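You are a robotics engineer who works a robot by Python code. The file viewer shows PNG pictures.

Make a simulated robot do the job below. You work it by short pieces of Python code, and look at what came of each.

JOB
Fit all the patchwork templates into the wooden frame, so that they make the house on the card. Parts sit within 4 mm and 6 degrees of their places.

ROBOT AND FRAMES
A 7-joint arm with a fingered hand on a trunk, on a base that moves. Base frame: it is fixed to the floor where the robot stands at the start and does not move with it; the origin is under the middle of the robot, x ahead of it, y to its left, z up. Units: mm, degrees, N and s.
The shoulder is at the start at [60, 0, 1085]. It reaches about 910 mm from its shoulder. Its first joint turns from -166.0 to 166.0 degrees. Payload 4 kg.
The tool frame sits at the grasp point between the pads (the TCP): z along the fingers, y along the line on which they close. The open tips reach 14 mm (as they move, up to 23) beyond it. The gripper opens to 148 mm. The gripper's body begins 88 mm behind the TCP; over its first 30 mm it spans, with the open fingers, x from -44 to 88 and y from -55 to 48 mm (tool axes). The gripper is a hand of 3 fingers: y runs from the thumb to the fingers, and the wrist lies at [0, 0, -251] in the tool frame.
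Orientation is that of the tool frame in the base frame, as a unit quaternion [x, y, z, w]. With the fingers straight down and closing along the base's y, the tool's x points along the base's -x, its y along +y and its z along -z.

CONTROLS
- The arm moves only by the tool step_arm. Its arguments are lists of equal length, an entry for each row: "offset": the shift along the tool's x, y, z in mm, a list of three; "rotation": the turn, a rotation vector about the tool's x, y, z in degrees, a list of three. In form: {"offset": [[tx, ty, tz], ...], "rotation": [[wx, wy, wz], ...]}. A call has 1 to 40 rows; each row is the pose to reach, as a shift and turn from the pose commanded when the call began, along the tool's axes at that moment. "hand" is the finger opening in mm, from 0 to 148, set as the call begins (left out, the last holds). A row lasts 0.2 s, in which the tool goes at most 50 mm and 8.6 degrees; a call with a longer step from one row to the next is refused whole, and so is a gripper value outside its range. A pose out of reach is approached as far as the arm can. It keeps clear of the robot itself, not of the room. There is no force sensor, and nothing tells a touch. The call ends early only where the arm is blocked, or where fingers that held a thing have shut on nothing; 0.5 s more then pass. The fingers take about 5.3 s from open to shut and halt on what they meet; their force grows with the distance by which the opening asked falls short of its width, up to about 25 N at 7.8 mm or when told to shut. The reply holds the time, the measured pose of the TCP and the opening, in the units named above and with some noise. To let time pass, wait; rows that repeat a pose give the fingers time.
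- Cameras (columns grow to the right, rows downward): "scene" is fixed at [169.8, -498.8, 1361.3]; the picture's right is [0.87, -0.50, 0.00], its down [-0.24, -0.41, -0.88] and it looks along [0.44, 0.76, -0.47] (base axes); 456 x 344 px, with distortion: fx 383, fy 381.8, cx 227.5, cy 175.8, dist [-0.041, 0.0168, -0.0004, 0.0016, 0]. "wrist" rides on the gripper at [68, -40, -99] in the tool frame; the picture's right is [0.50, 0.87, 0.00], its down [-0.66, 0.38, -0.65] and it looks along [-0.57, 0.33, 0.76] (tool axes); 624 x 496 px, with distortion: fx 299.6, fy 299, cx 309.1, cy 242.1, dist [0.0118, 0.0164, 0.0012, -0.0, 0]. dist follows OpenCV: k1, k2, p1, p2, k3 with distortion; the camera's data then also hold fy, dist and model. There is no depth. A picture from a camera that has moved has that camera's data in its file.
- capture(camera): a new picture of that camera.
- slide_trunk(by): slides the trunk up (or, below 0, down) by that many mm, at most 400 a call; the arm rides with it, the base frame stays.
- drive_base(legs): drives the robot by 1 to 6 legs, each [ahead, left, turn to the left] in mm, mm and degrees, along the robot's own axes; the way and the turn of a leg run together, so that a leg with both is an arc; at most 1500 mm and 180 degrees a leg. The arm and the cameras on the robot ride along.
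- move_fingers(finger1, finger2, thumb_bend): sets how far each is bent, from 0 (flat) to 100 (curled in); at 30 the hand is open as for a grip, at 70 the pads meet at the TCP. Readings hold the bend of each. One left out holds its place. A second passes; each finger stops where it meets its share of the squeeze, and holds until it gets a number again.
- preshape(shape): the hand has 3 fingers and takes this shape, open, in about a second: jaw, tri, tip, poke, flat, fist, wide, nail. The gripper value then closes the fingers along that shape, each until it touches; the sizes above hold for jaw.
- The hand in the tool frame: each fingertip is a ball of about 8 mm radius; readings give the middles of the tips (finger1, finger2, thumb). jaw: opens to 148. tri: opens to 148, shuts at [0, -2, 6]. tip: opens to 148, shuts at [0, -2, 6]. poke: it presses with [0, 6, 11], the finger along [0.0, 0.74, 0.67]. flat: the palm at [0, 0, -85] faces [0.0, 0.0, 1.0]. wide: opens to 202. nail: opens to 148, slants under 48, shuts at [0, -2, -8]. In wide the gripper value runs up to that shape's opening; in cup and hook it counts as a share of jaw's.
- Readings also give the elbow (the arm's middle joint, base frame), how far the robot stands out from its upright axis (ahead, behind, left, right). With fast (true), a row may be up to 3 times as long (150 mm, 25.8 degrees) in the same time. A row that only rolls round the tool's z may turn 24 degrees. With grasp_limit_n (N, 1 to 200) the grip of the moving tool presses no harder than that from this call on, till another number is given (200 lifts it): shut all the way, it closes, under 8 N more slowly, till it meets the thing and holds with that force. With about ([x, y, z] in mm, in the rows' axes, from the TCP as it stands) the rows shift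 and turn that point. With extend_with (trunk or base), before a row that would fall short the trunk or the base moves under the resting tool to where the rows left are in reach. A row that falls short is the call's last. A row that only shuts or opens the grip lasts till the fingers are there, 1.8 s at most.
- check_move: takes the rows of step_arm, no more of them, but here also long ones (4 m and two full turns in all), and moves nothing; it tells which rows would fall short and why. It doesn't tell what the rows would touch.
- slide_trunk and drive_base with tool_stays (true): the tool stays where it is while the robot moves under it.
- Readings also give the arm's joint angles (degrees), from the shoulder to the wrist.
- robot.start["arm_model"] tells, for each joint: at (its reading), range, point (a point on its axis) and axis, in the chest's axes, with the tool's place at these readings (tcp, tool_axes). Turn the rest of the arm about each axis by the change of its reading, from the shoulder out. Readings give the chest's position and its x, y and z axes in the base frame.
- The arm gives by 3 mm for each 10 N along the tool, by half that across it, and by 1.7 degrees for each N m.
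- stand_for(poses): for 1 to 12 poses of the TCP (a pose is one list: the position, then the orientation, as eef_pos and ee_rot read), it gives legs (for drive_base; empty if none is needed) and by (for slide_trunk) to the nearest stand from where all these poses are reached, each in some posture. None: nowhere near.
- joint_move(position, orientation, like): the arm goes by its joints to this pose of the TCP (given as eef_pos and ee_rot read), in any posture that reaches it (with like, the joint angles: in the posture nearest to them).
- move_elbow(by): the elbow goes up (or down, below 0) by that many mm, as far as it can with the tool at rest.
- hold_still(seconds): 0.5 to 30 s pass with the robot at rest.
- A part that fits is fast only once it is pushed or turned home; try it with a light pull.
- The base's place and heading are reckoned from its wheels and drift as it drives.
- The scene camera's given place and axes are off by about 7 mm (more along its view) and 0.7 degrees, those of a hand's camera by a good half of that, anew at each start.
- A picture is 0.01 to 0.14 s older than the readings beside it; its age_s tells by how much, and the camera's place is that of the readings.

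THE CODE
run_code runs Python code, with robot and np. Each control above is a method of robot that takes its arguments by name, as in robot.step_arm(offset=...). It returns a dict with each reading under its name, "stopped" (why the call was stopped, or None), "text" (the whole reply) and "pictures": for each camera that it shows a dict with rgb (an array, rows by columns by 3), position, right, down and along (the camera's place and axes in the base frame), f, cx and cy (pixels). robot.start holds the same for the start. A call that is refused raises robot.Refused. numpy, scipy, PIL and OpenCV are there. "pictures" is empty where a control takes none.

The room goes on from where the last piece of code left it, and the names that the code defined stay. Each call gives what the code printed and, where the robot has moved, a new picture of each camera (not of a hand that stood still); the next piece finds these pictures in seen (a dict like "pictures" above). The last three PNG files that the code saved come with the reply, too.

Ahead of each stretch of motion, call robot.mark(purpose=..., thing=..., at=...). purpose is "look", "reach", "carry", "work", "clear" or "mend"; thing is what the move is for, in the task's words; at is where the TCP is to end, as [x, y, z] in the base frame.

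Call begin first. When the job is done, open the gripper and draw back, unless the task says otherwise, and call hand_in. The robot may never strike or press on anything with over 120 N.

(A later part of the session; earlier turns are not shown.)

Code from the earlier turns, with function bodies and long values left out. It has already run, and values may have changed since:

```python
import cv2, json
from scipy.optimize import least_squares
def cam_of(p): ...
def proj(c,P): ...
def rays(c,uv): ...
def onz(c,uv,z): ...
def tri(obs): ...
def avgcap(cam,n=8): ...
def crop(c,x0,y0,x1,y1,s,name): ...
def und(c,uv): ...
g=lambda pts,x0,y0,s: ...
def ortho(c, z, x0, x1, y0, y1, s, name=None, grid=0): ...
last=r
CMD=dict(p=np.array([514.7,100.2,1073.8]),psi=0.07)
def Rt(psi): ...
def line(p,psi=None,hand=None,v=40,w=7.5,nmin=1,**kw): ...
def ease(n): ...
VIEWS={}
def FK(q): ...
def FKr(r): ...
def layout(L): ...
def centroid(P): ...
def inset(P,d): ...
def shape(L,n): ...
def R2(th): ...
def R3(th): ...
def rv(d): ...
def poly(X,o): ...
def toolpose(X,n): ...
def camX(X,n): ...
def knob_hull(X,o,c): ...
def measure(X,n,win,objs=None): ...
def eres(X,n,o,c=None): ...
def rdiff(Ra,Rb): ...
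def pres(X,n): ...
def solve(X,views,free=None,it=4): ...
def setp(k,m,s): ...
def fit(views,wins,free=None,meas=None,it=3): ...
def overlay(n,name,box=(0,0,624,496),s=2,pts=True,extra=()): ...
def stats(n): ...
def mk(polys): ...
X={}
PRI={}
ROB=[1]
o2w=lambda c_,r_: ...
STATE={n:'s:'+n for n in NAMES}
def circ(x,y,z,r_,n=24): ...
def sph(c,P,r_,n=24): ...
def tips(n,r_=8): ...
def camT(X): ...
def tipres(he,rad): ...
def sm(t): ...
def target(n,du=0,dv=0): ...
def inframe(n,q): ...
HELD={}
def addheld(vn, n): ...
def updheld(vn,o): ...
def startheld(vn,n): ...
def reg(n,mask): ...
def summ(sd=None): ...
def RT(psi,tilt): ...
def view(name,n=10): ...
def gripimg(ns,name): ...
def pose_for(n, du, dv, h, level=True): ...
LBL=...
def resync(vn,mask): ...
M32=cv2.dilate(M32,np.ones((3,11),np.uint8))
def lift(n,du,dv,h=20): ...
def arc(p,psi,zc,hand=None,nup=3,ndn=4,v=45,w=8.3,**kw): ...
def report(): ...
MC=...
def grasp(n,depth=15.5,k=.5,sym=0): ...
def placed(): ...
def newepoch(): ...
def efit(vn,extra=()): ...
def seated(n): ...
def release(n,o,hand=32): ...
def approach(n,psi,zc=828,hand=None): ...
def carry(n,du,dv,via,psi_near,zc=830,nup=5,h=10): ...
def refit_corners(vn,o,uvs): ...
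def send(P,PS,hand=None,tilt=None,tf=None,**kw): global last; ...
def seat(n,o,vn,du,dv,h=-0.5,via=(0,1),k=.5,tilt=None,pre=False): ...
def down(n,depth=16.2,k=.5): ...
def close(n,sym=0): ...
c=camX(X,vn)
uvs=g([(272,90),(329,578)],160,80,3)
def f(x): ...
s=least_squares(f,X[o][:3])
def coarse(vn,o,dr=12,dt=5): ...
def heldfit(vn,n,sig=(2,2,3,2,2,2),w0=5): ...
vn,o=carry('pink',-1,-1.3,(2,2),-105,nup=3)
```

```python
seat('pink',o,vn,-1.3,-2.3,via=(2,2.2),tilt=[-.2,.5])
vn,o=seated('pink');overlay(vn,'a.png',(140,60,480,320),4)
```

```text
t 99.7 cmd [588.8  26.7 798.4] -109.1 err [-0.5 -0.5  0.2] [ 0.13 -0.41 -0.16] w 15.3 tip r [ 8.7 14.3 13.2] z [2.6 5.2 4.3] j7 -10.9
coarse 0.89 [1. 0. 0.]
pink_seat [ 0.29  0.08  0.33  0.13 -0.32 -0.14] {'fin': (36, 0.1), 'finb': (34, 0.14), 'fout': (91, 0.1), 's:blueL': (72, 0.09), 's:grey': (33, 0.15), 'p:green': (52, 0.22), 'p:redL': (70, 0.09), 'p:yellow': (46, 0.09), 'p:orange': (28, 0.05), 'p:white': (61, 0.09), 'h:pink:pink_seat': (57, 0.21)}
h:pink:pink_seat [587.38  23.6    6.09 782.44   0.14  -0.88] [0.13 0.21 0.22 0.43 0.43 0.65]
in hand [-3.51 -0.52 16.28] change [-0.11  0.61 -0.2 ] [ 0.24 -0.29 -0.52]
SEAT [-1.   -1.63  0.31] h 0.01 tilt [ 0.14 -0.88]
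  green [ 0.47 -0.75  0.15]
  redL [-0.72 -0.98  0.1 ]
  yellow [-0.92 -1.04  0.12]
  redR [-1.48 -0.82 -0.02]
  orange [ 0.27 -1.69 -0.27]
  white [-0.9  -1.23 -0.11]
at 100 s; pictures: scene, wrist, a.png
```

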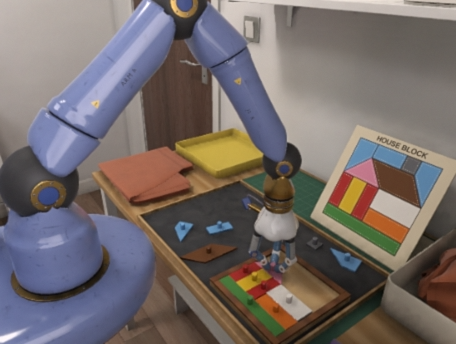

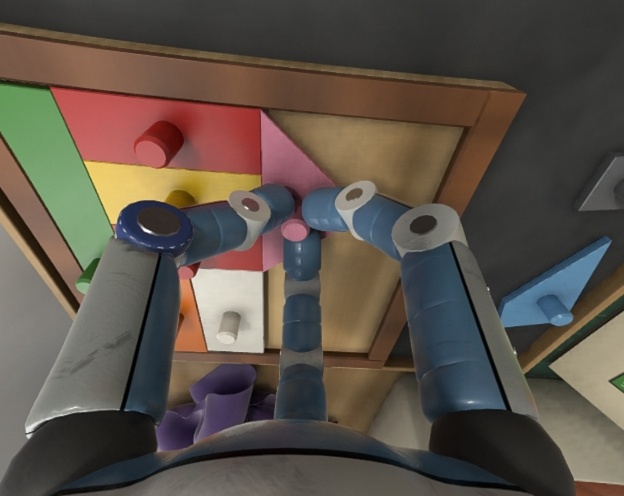

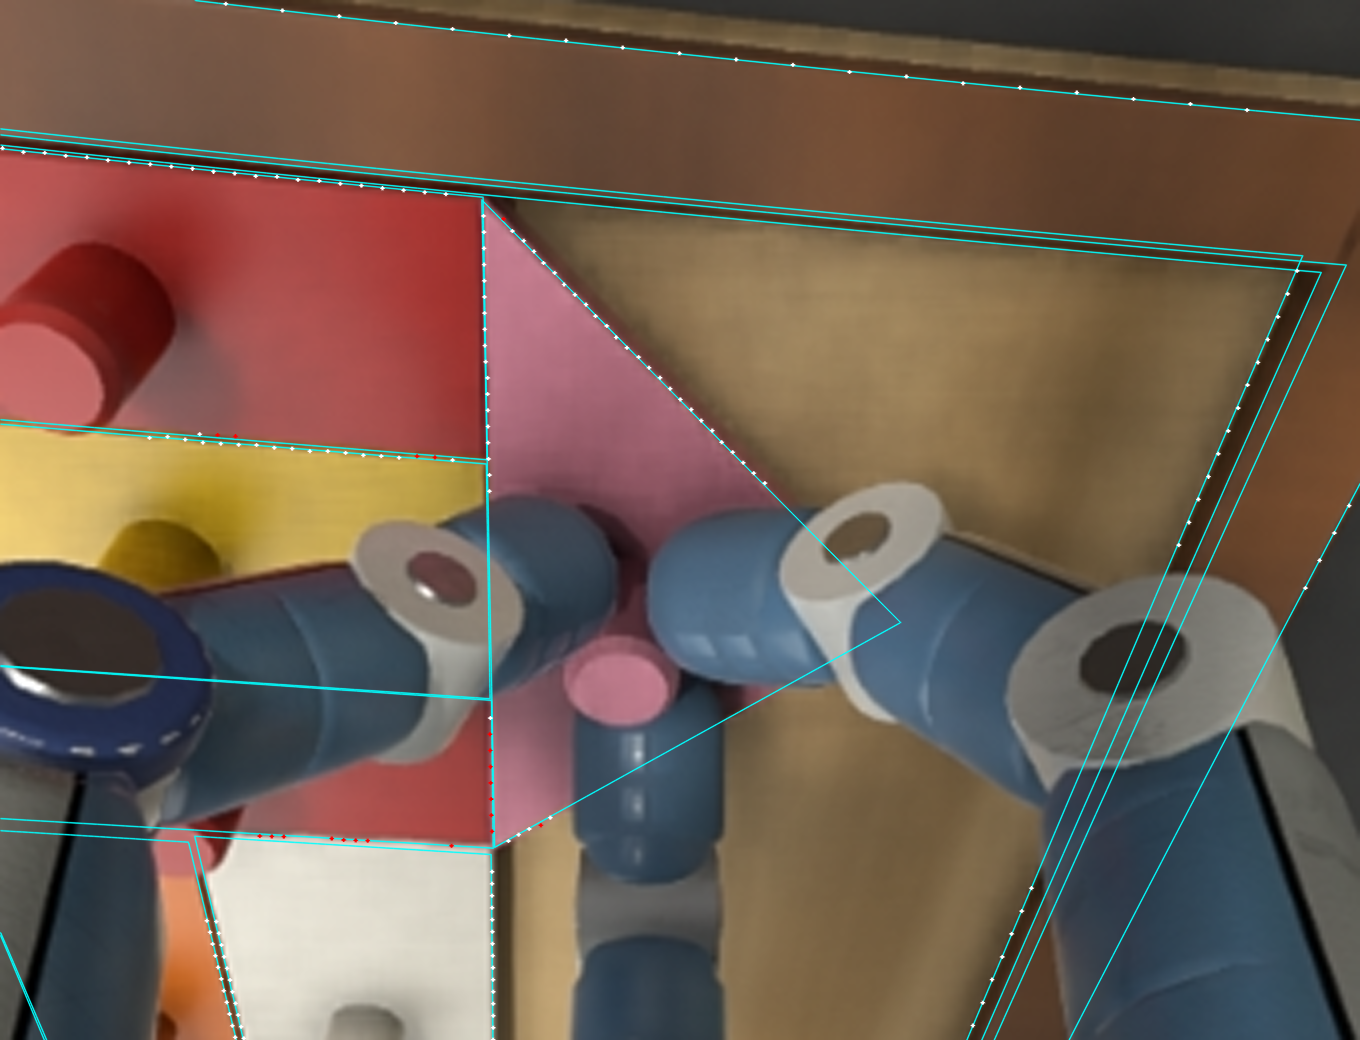

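```python
def letgo(n,o,hand=32):
    robot.mark(purpose="clear",thing=LBL[n],at=(CMD['p']+[0,0,18]).round(0).tolist())
    zs=[0,.2,1,2.5,5.5,11,18]
    try: send([CMD['p']+[0,0,z] for z in zs],[CMD['psi']]*len(zs),hand=hand)
    except RuntimeError: resync('r_'+n,M32)
    setp('p:'+n,X[o][:3],[5,5,5]);STATE[n]='p:'+n;newepoch();PRI['p:'+n]=(X['p:'+n].copy(),[1,1,2])
    vn=n+'_rel';V=view(vn);reg(vn,M32)
    fit([vn],[5,3],free=['v:'+vn]);efit(vn);stats(vn);report();overlay(vn,'r.png',(100,20,520,340),3,pts=False)
letgo('pink',o)
assert np.abs(inframe('pink',X['p:pink'])).max()<3
vn=approach('brown',-115)
assert np.abs(X['v:'+vn][:3]).max()<3
t=down('brown',15.9);overlay('brown_down','a.png',(100,20,520,340),3)
```

```text
t 102.3 cmd [588.8  26.7 816.4] -109.1 err [-0.4  0.1 -1.2] [ 0.13 -0.41 -0.16] w 32.2 tip r [22.3 24.1 24.2] z [5.9 6.2 5.7] j7 -10.0
pink_rel [-0.31 -0.54 -0.06  0.15 -0.27 -0.1 ] {'fin': (44, 0.06), 'finb': (34, 0.1), 'fout': (41, 0.05), 's:blueL': (51, 0.08), 's:grey': (38, 0.19), 'p:green': (59, 0.25), 'p:redL': (71, 0.15), 'p:yellow': (46, 0.1), 'p:orange': (33, 0.07), 'p:white': (72, 0.11), 'p:pink': (63, 0.17)}
  green [ 0.76 -0.76  0.05]
  redL [-0.39 -0.93  0.32]
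  yellow [-0.73 -1.04  0.16]
  redR [-1.48 -0.82 -0.02]
  orange [ 0.38 -1.69 -0.28]
  white [-1.63 -1.17 -0.16]
  pink [-0.71 -1.71  0.08]
t 104.6 cmd [498.7 160.2 808.4] -115.0 err [1.9 0.7 0.1] [-0.18  0.29  0.09] w 32.2 tip r [22.3 24.1 24.2] z [5.9 6.2 5.7] j7 10.8
brown_pre [ 1.15  0.12  0.44 -0.13  0.32  0.18] {'fin': (38, 0.4), 'finb': (14, 0.06), 'fout': (55, 0.05), 's:brown': (83, 0.12), 's:blueL': (35, 0.13), 's:blueM': (75, 0.07), 's:grey': (19, 0.13), 'p:green': (28, 0.1), 'p:redL': (17, 0.69), 'p:yellow': (24, 0.37), 'p:white': (19, 0.22), 'p:pink': (31, 0.11)}
t 105.7 cmd [498.1 160.1 786.2] -115.0 err [ 0.4 -0.3  1.1] [-0.18  0.29  0.09] w 32.3 tip r [22.3 24.1 24.2] z [5.9 6.2 5.7] j7 8.6
brown_down [ 0.18  0.15  1.14 -0.1   0.33  0.24] {'fin': (21, 0.35), 'fout': (53, 0.08), 's:brown': (78, 0.24), 's:blueL': (41, 0.16), 's:blueM': (60, 0.1), 's:grey': (14, 0.1), 'p:green': (28, 0.12), 'p:redL': (16, 0.43), 'p:yellow': (24, 0.04), 'p:white': (15, 0.49), 'p:pink': (21, 0.11)}
knob in tool [ 0.15  0.47 16.9 ]
at 106 s; pictures: scene, wrist, r.png, a.png
```

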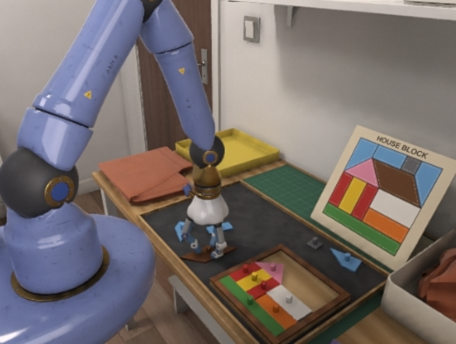

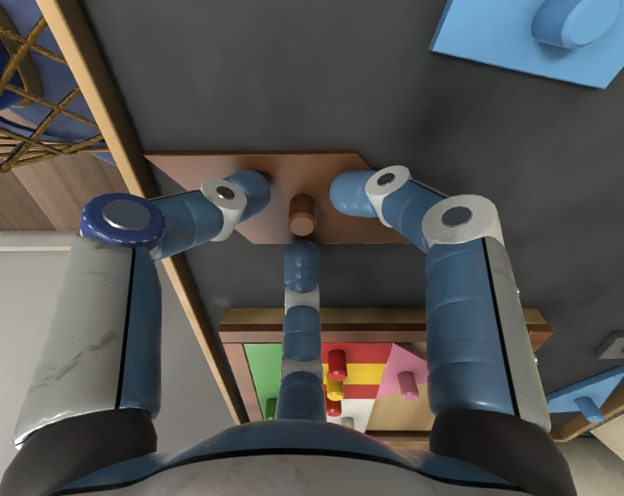

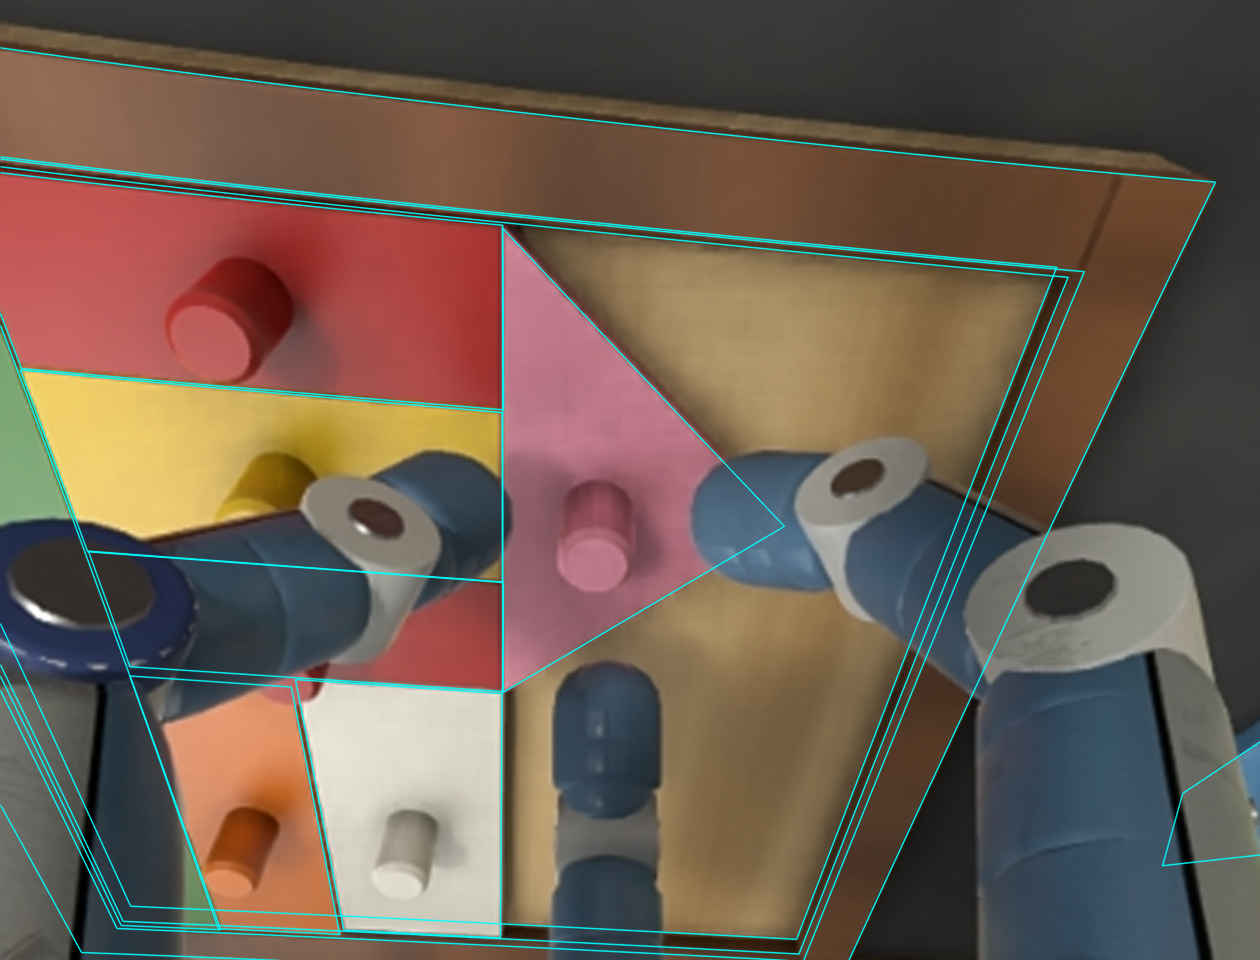

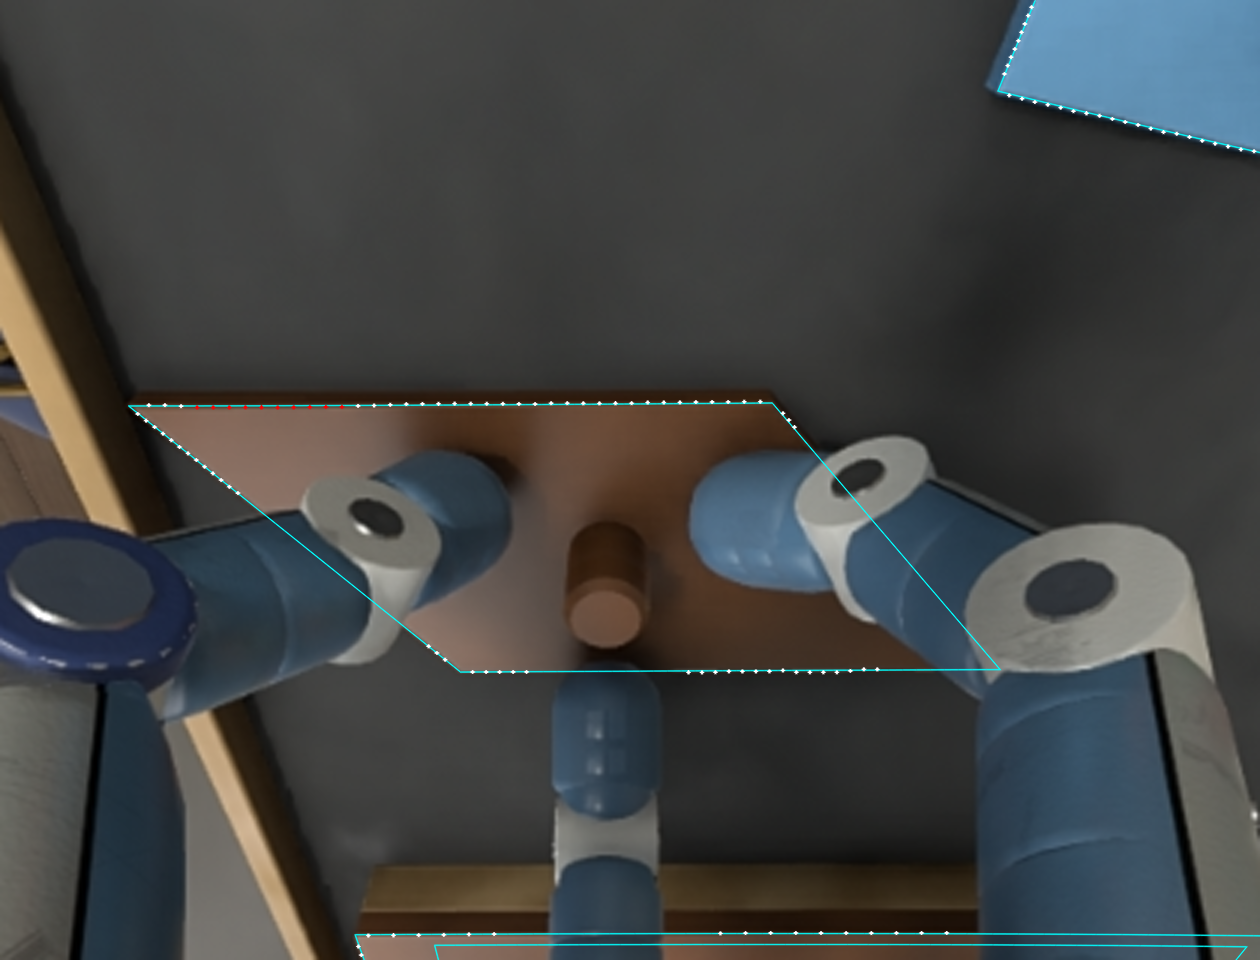

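```python
def close(n,sym=0):
    q=X['s:'+n]
    r=send([CMD['p']],[CMD['psi']],hand=9,grasp_limit_n=8);print(r['bend'])
    vn=n+'_grip';V=view(vn);STATE.pop(n)
    reg(vn,cv2.dilate(MC,np.ones((1,9),np.uint8)));d=X['v:'+n+'_down'];setp('v:'+vn,d-[0,0,.5,0,0,0],[.3,.3,.5,.05,.05,.05])
    fit([vn],[4,2],free=['v:'+vn]);startheld(vn,n)
    o='h:%s:%s'%(n,vn);setp(o,[*q,X['Z'][0],0,0],[3,3,8,.5,.5,.5]);V['objs'].append(o);coarse(vn,o,15,6)
    sd=fit([vn],[3,2,1.5],free=[o]);stats(vn);print(X[o].round(2),sd[o].round(2),q.round(2));updheld(vn,o)
    HELD['R']=HELD['R']@rv([0,0,sym]);overlay(vn,'g.png',(120,80,480,300),3)
    assert np.linalg.norm(HELD['t'][:2])<3 and 14<HELD['t'][2]<17.2 and np.median(np.abs(eres(X,vn,o)))<.3
    return vn
close('brown')
vn,o=carry('brown',-.5,-1.8,(-.3,3),-25)
overlay(vn,'a.png',(60,20,560,320),3)
```

```text
t 106.7 cmd [498.1 160.1 786.2] -115.0 err [-0.5 -0.1  0.2] [-0.09  0.35  0.09] w 17.9 tip r [11.7 11.7 12.9] z [3.1 2.6 3.8] j7 8.5
[69.0, 69.0, 65.0]
coarse 0.7 [0. 0. 0.]
brown_grip [ 0.33  0.27  0.15 -0.07  0.32  0.23] {'fin': (21, 0.37), 'fout': (58, 0.09), 's:blueL': (40, 0.13), 's:blueM': (61, 0.06), 's:grey': (14, 0.2), 'p:green': (28, 0.11), 'p:redL': (18, 0.66), 'p:yellow': (24, 0.23), 'p:white': (15, 0.33), 'p:pink': (22, 0.1), 'h:brown:brown_grip': (78, 0.11)}
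[498.   160.51 -83.42 770.51   0.04  -0.24] [0.25 0.22 0.22 0.35 0.3  0.42] [498.67 160.2  -84.08]
in hand [-0.04 -0.36 15.85] change [-0.   -0.74 -0.07] [-0.21  0.13 -0.67]
t 110.8 cmd [605.8 -43.3 808.3] -25.6 err [-0.5  0.9 -0.3] [ 0.03  0.11 -0.3 ] w 17.6 tip r [11.7 11.9 12.9] z [3.1 4.  3.8] j7 -80.7
coarse 0.57 [0.  1.  1.5]
brown_hov [-0.5  -0.23  0.57  0.2   0.12 -0.2 ] {'fin': (49, 0.09), 'finb': (33, 0.06), 'fout': (75, 0.07), 's:blueL': (32, 0.08), 's:grey': (8, 0.25), 'p:redL': (30, 0.27), 'p:yellow': (57, 0.16), 'p:redR': (8, 1.46), 'p:orange': (19, 0.46), 'p:white': (154, 0.13), 'p:pink': (86, 0.11), 'h:brown:brown_hov': (68, 0.14)}
h:brown:brown_hov [605.48 -43.68   5.72 792.88   0.83   0.88] [0.24 0.28 0.36 0.36 0.49 0.32]
in hand [-0.32 -0.09 15.98] change [-0.29  0.27  0.13] [ 0.23  0.63 -0.14]
hover [-0.76  1.04 -0.06] h 10.45
  green [ 0.53 -0.77  0.03]
  redL [-0.58 -0.92  0.25]
  yellow [-1.03 -1.2   0.21]
  redR [-1.49 -0.78 -0.01]
  orange [ 0.08 -1.56 -0.65]
  white [-2.17 -1.26 -0.12]
  pink [-0.95 -1.78  0.04]
at 111 s; pictures: scene, wrist, g.png, a.png
```

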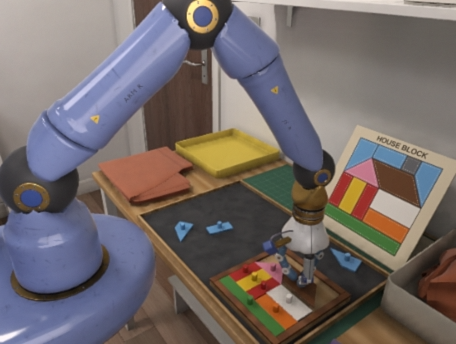

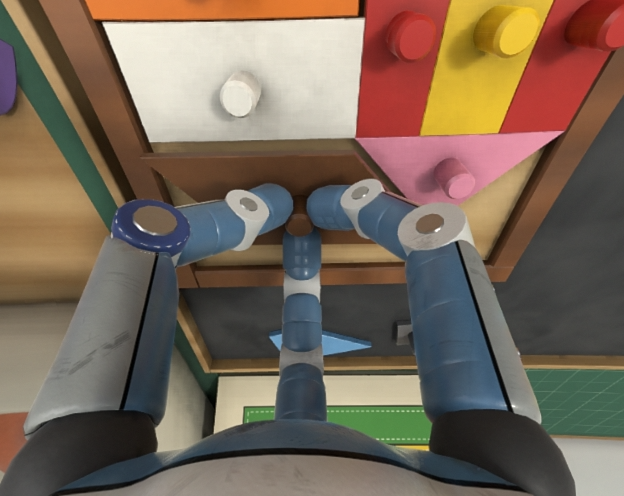

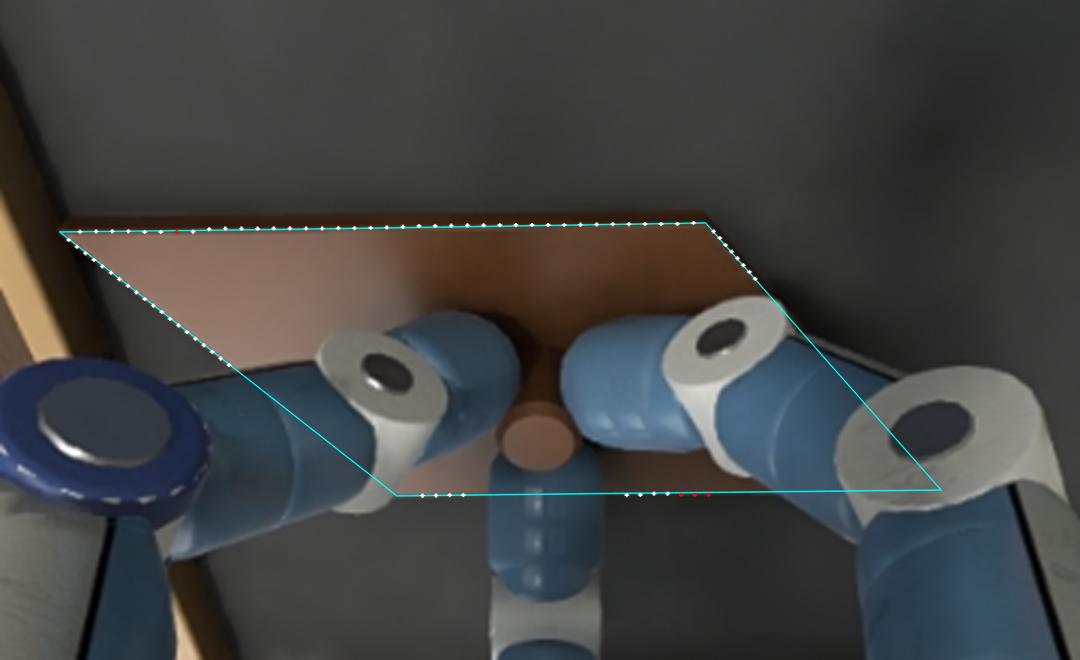

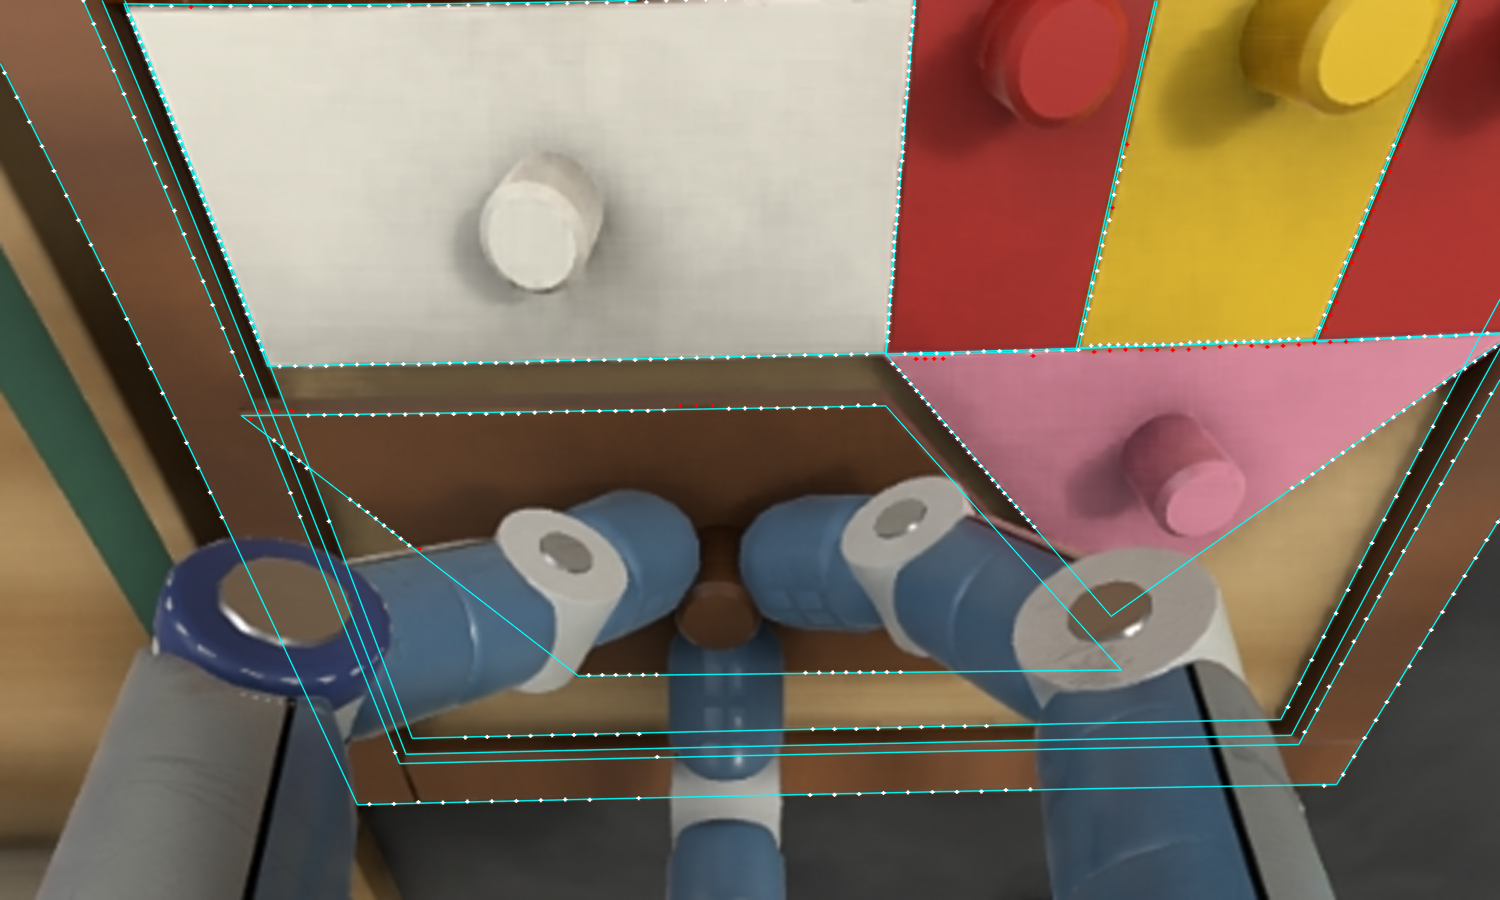

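```python
seat('brown',o,vn,-.9,-2.2,via=(0,2.6),tilt=[-.4,-.2])
vn,o=seated('brown');overlay(vn,'a.png',(100,20,520,320),3,pts=False)
```

```text
t 112.3 cmd [602.2 -43.4 797.9] -25.6 err [-1.4 -0.3  0.4] [ 0.19 -0.22 -0.26] w 17.6 tip r [11.7 11.9 12.9] z [3.1 4.  3.8] j7 -80.6
coarse 0.9 [0. 0. 0.]
brown_seat [ 0.18 -0.59  0.15  0.31 -0.17 -0.2 ] {'fin': (53, 0.08), 'finb': (42, 0.09), 'fout': (71, 0.06), 's:blueL': (33, 0.11), 's:grey': (8, 0.2), 'p:redL': (29, 0.15), 'p:yellow': (60, 0.15), 'p:redR': (13, 1.41), 'p:orange': (55, 0.09), 'p:white': (113, 0.1), 'p:pink': (54, 0.14), 'h:brown:brown_seat': (40, 0.07)}
h:brown:brown_seat [602.72 -44.49   6.05 782.18   0.41   0.7 ] [0.35 0.33 0.57 0.37 0.6  0.52]
in hand [-0.43 -0.29 15.89] change [-0.1 -0.2 -0.1] [ 0.23  0.22 -0.37]
SEAT [-0.23 -1.79  0.27] h -0.25 tilt [0.41 0.7 ]
  green [ 0.53 -0.77  0.03]
  redL [-0.59 -1.09  0.22]
  yellow [-1.2  -1.3   0.08]
  redR [-1.7  -0.75 -0.03]
  orange [ 0.16 -1.43  0.02]
  white [-2.18 -1.67  0.03]
  pink [-0.97 -1.78  0.1 ]
at 112 s; pictures: scene, wrist, a.png
```

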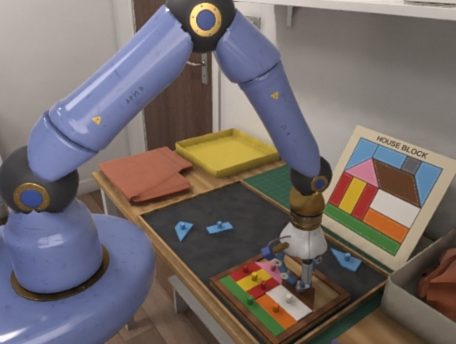

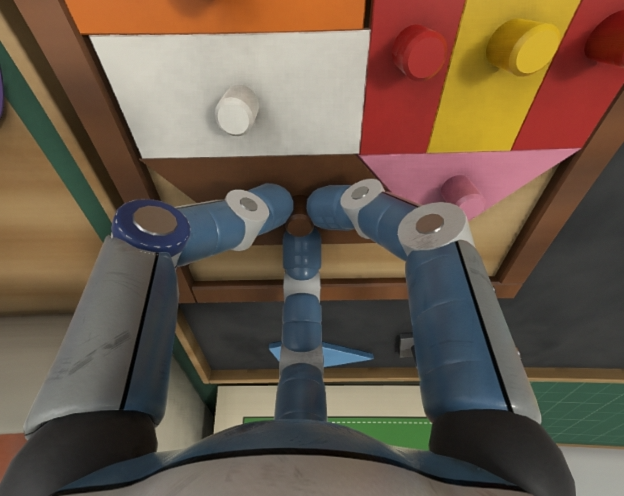

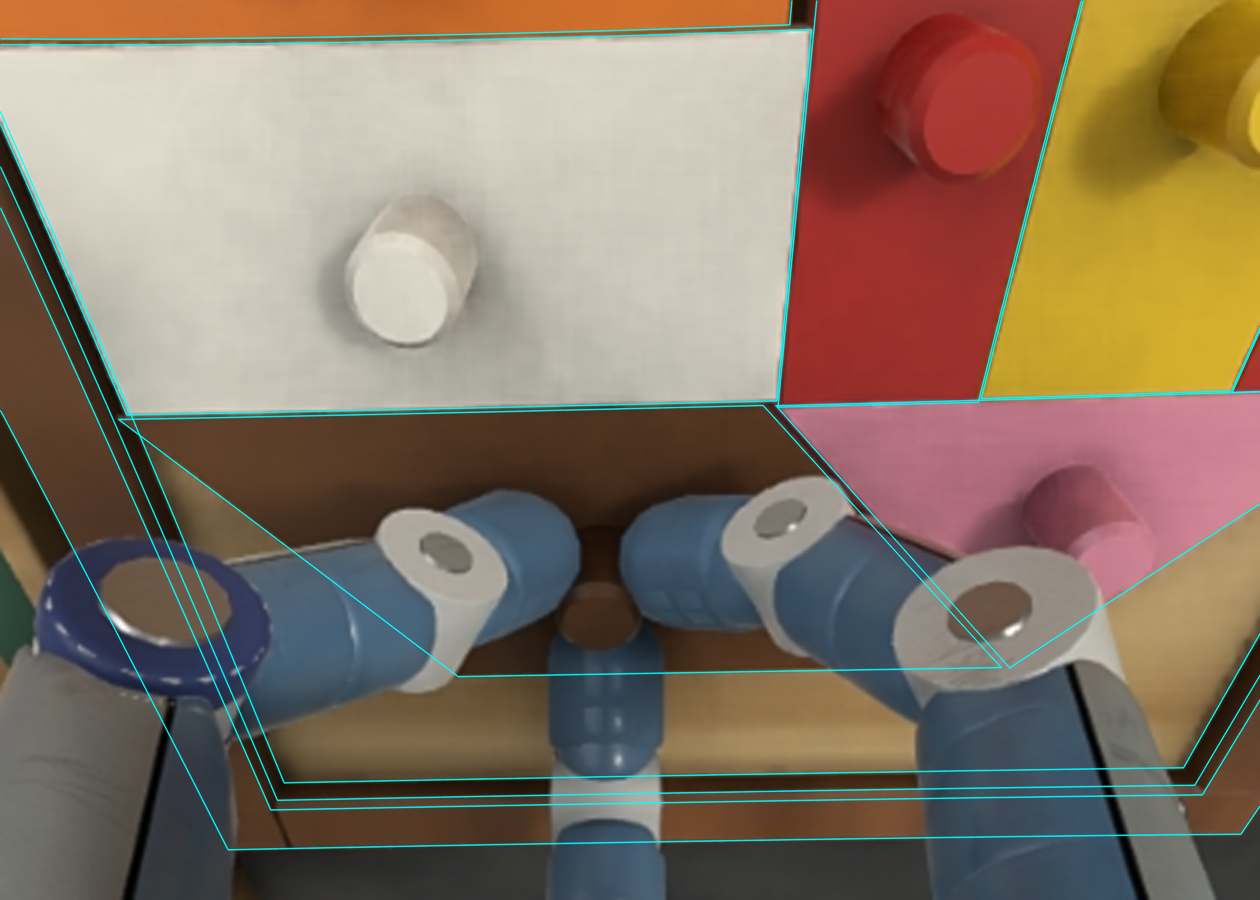

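```python
letgo('brown',o)
assert np.abs(inframe('brown',X['p:brown'])).max()<3
vn=approach('blueL',-72)
assert np.abs(X['v:'+vn][:3]).max()<3
overlay(vn,'a.png',(0,0,624,420),2)
```

```text
t 115.0 cmd [602.2 -43.4 815.9] -25.6 err [-0.1  0.7  0.4] [ 0.19 -0.22 -0.26] w 31.1 tip r [23.8 23.7 23.8] z [5.9 5.5 5.7] j7 -80.6
brown_rel [ 0.2  -0.27  0.64  0.27 -0.16 -0.18] {'fin': (45, 0.08), 'finb': (36, 0.11), 'fout': (72, 0.07), 's:blueL': (23, 0.04), 's:grey': (12, 0.12), 'p:redL': (29, 1.27), 'p:yellow': (58, 0.13), 'p:redR': (11, 1.44), 'p:orange': (50, 0.09), 'p:white': (152, 0.14), 'p:pink': (71, 0.12), 'p:brown': (43, 0.12)}
  green [ 0.53 -0.77  0.03]
  redL [-0.66 -1.09  0.12]
  yellow [-1.2  -1.32  0.11]
  redR [-1.72 -0.71 -0.02]
  orange [ 0.15 -1.46  0.07]
  white [-2.17 -1.6   0.1 ]
  pink [-0.92 -1.7   0.1 ]
  brown [-0.22 -2.23  0.17]
t 117.7 cmd [766.  -25.1 808.4] -72.0 err [-2.   0.3 -1.5] [-0.19  0.13 -0.02] w 31.1 tip r [23.8 23.7 23.8] z [5.9 5.5 5.7] j7 -34.3
blueL_pre [-0.47  0.37 -1.26 -0.22  0.1   0.05] {'fin': (1, 0.05), 'finb': (3, 0.02), 'fout': (44, 0.05), 's:blueL': (76, 0.14), 's:grey': (36, 0.28)}
at 118 s; pictures: scene, wrist, r.png, a.png
```

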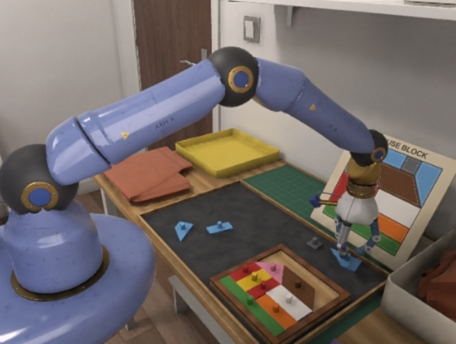

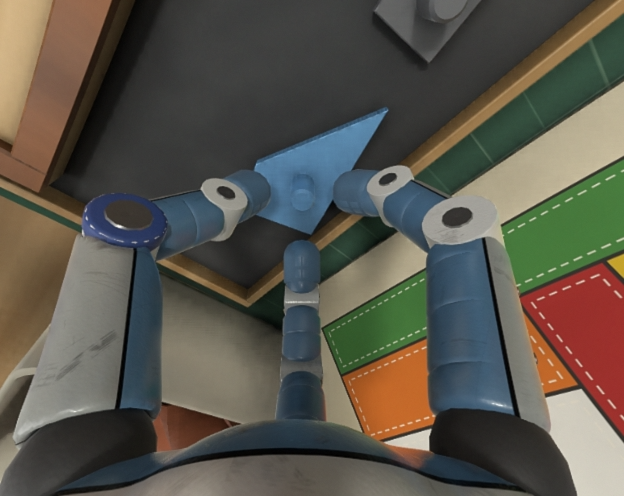

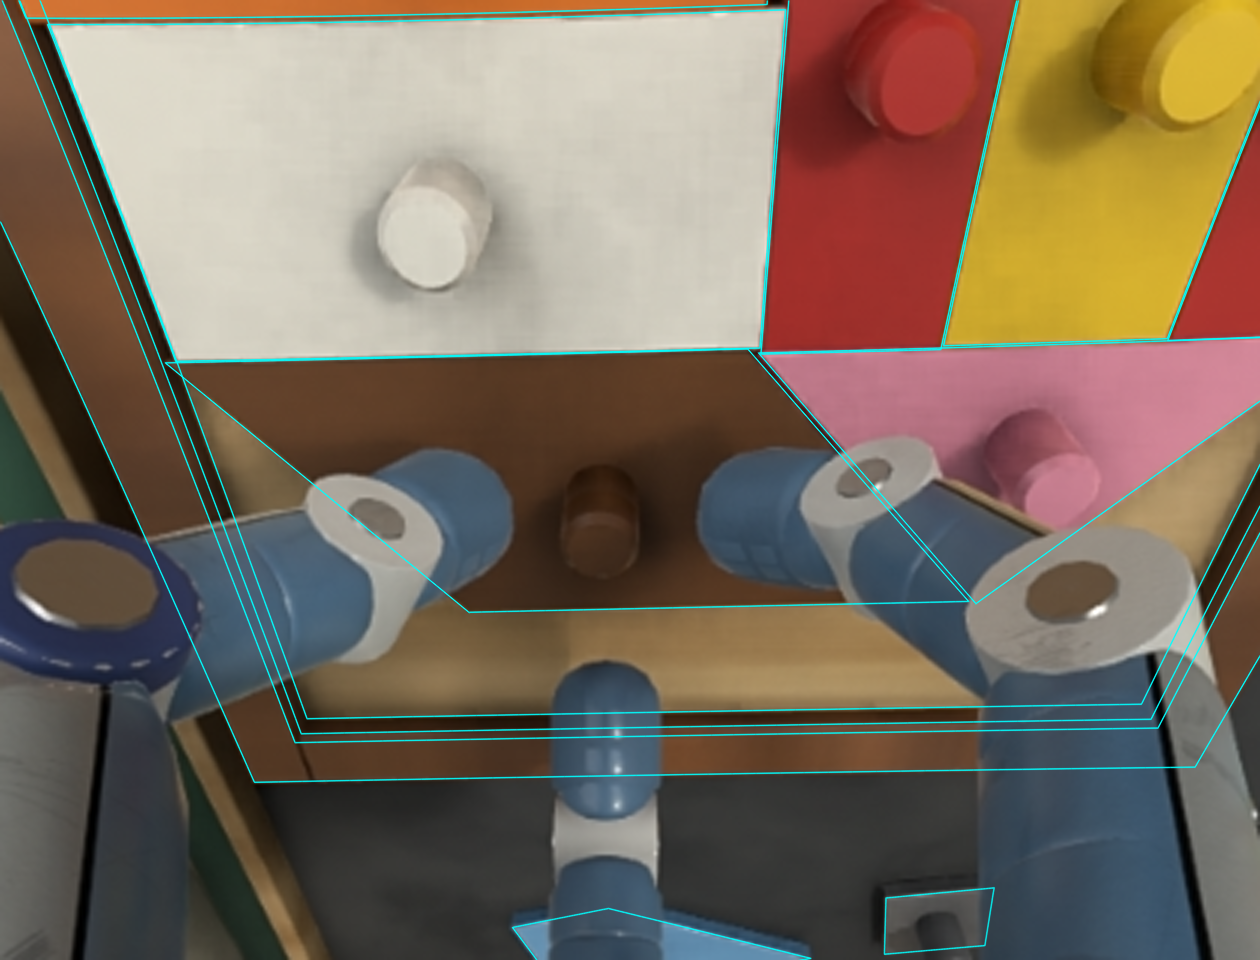

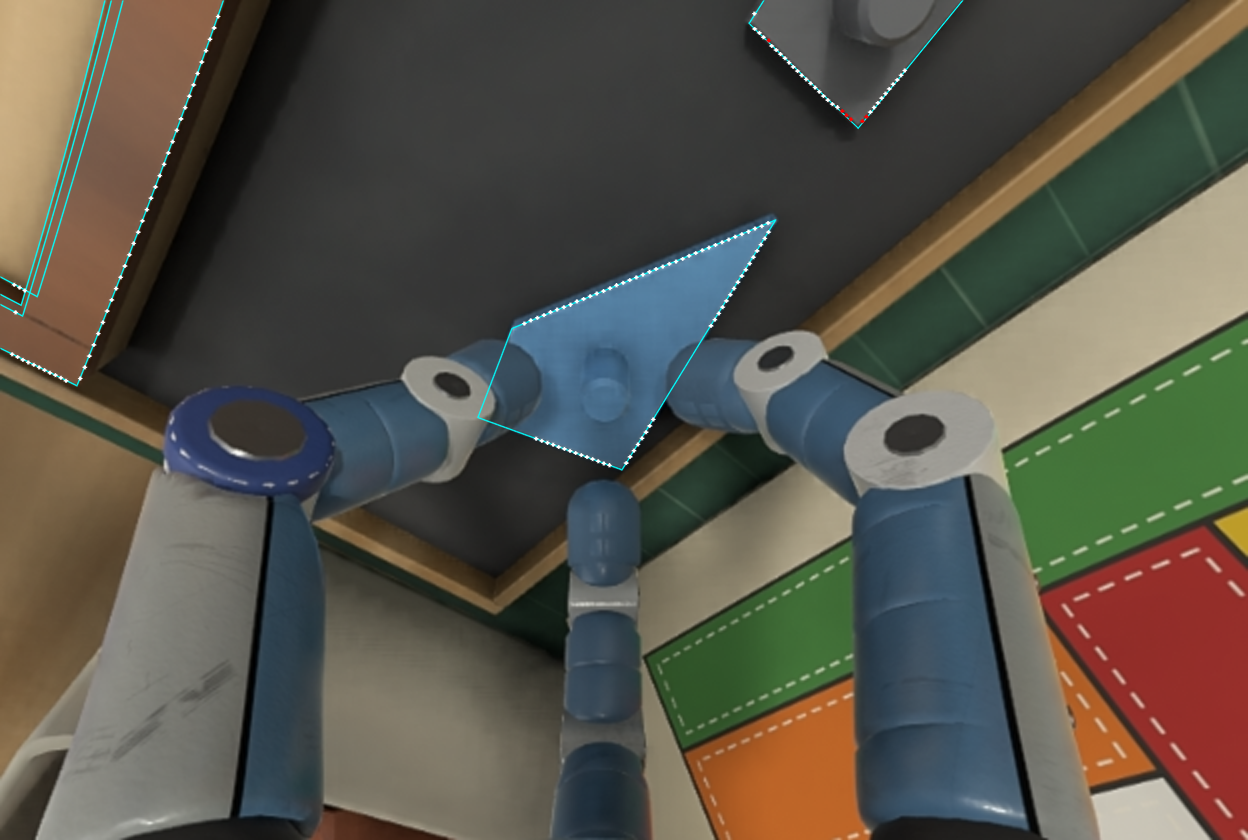

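```python
t=down('blueL',15.7)
assert 15.2<t[2]<17.3 and np.linalg.norm(t[:2])<2
close('blueL')
vn,o=carry('blueL',-.1,.1,(0,0),0)
overlay(vn,'a.png',(60,20,560,340),3)
```

```text
t 118.8 cmd [766.2 -25.3 786.5] -72.0 err [-0.6  0.1  0.7] [-0.16 -0.03 -0.02] w 31.8 tip r [23.8 23.7 23.8] z [5.9 5.5 5.7] j7 -34.5
blueL_down [-0.45  0.55  0.63 -0.12 -0.1   0.09] {'fout': (32, 0.04), 's:blueL': (61, 0.2), 's:grey': (41, 0.33)}
knob in tool [-0.38  0.08 16.7 ]
t 119.6 cmd [766.2 -25.3 786.5] -72.0 err [-0.3 -1.8 -1.3] [-0.19  0.13 -0.18] w 26.6 tip r [14.7 16.2 18.5] z [2.6 2.7 3.4] j7 -34.4
[67.0, 67.0, 63.0]
coarse 0.89 [ 2.   1.  -1.5]
blueL_grip [-0.65  0.19 -0.66 -0.13 -0.06  0.07] {'fout': (32, 0.02), 's:grey': (42, 0.12), 'h:blueL:blueL_grip': (52, 0.11)}
[768.96 -24.38 -68.11 770.6   -0.06  -0.1 ] [0.22 0.13 0.26 0.33 0.44 0.44] [765.97 -25.1  -66.9 ]
in hand [-0.34  3.45 15.26] change [-0.24  3.06 -0.16] [-0.07 -0.09  1.21]
Traceback (most recent call last):
  File "code51", line 4, in <module>
    close('blueL')
    ~~~~~^^^^^^^^^
  File "code48", line 11, in close
    assert np.linalg.norm(HELD['t'][:2])<3 and 14<HELD['t'][2]<17.2 and np.median(np.abs(eres(X,vn,o)))<.3
           ^^^^^^^^^^^^^^^^^^^^^^^^^^^^^^^^^^^^^^^^^^^^^^^^^^^^^^^^^^^^^^^^^^^^^^^^^^^^^^^^^^^^^^^^^^^^^^^
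AssertionError
at 120 s; pictures: scene, wrist, g.png
```

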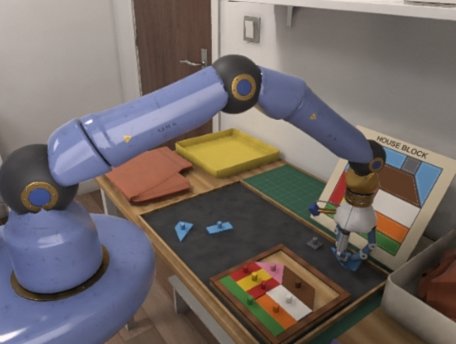

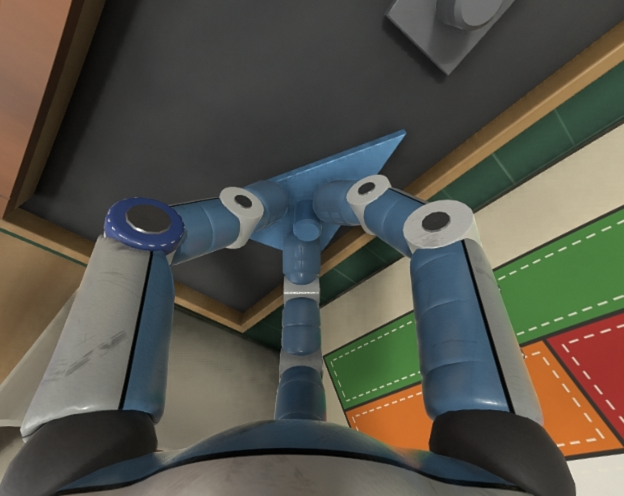

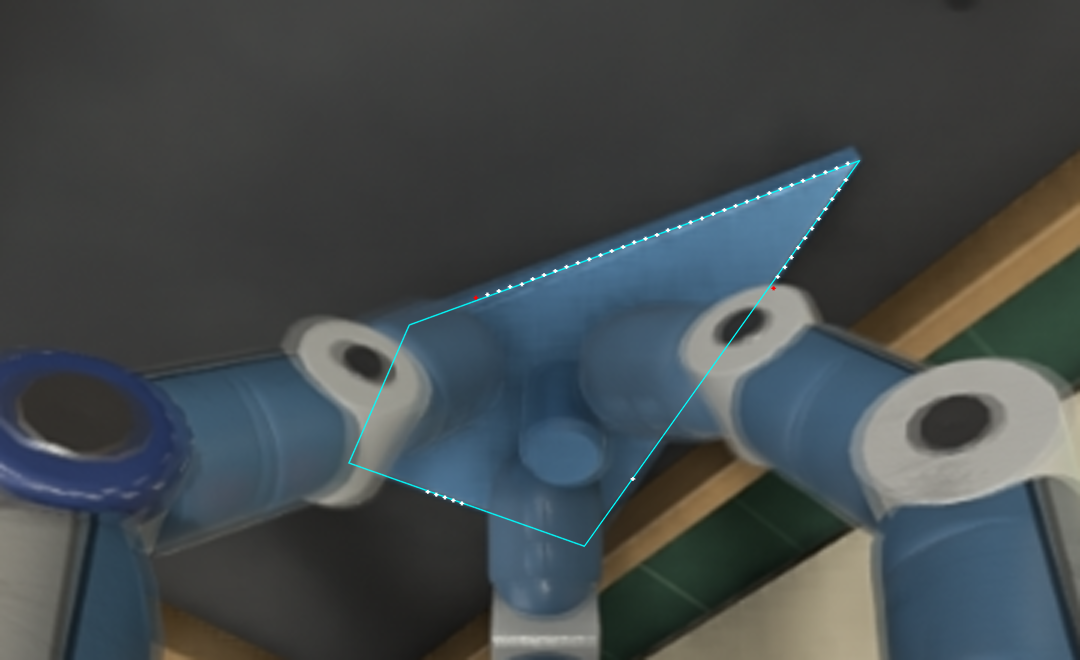

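```python
def lift(n,du,dv,h=16):
    T=target(n,du,dv);robot.mark(purpose="carry",thing=LBL[n],at=[round(T[0]),round(T[1]),798])
    zs=[0,.3,2,7,13,h];send([CMD['p']+[0,0,z] for z in zs],[CMD['psi']]*len(zs))
    vn=n+'_lift';V=view(vn);return vn,heldfit(vn,n,sig=(1,1,3,1,1.5,1.5))
vn,o=lift('blueL',0,0);print(last['bend']);gripimg(['blueL_grip',vn],'b.png');overlay(vn,'a.png',(160,80,460,300),3)
```

```text
t 121.7 cmd [766.2 -25.3 802.5] -72.0 err [-0.2  0.5 -0.6] [-0.19  0.13 -0.18] w 16.8 tip r [11.8 13.6 11.1] z [3.6 3.8 5. ] j7 -34.3
coarse 0.85 [-2.  -1.   1.5]
blueL_lift [-0.56  0.2  -0.28 -0.15  0.02  0.08] {'fout': (41, 0.03), 's:grey': (37, 0.11), 'h:blueL:blueL_lift': (60, 0.05)}
h:blueL:blueL_lift [765.84 -23.15 -68.21 789.4   -3.    -1.64] [0.39 0.16 0.53 0.63 1.18 1.07]
in hand [ 1.8   0.8  12.83] change [ 2.14 -2.65 -2.43] [-0.65 -3.27  0.11]
[69.0, 68.0, 66.0]
at 122 s; pictures: scene, wrist, b.png, a.png
```

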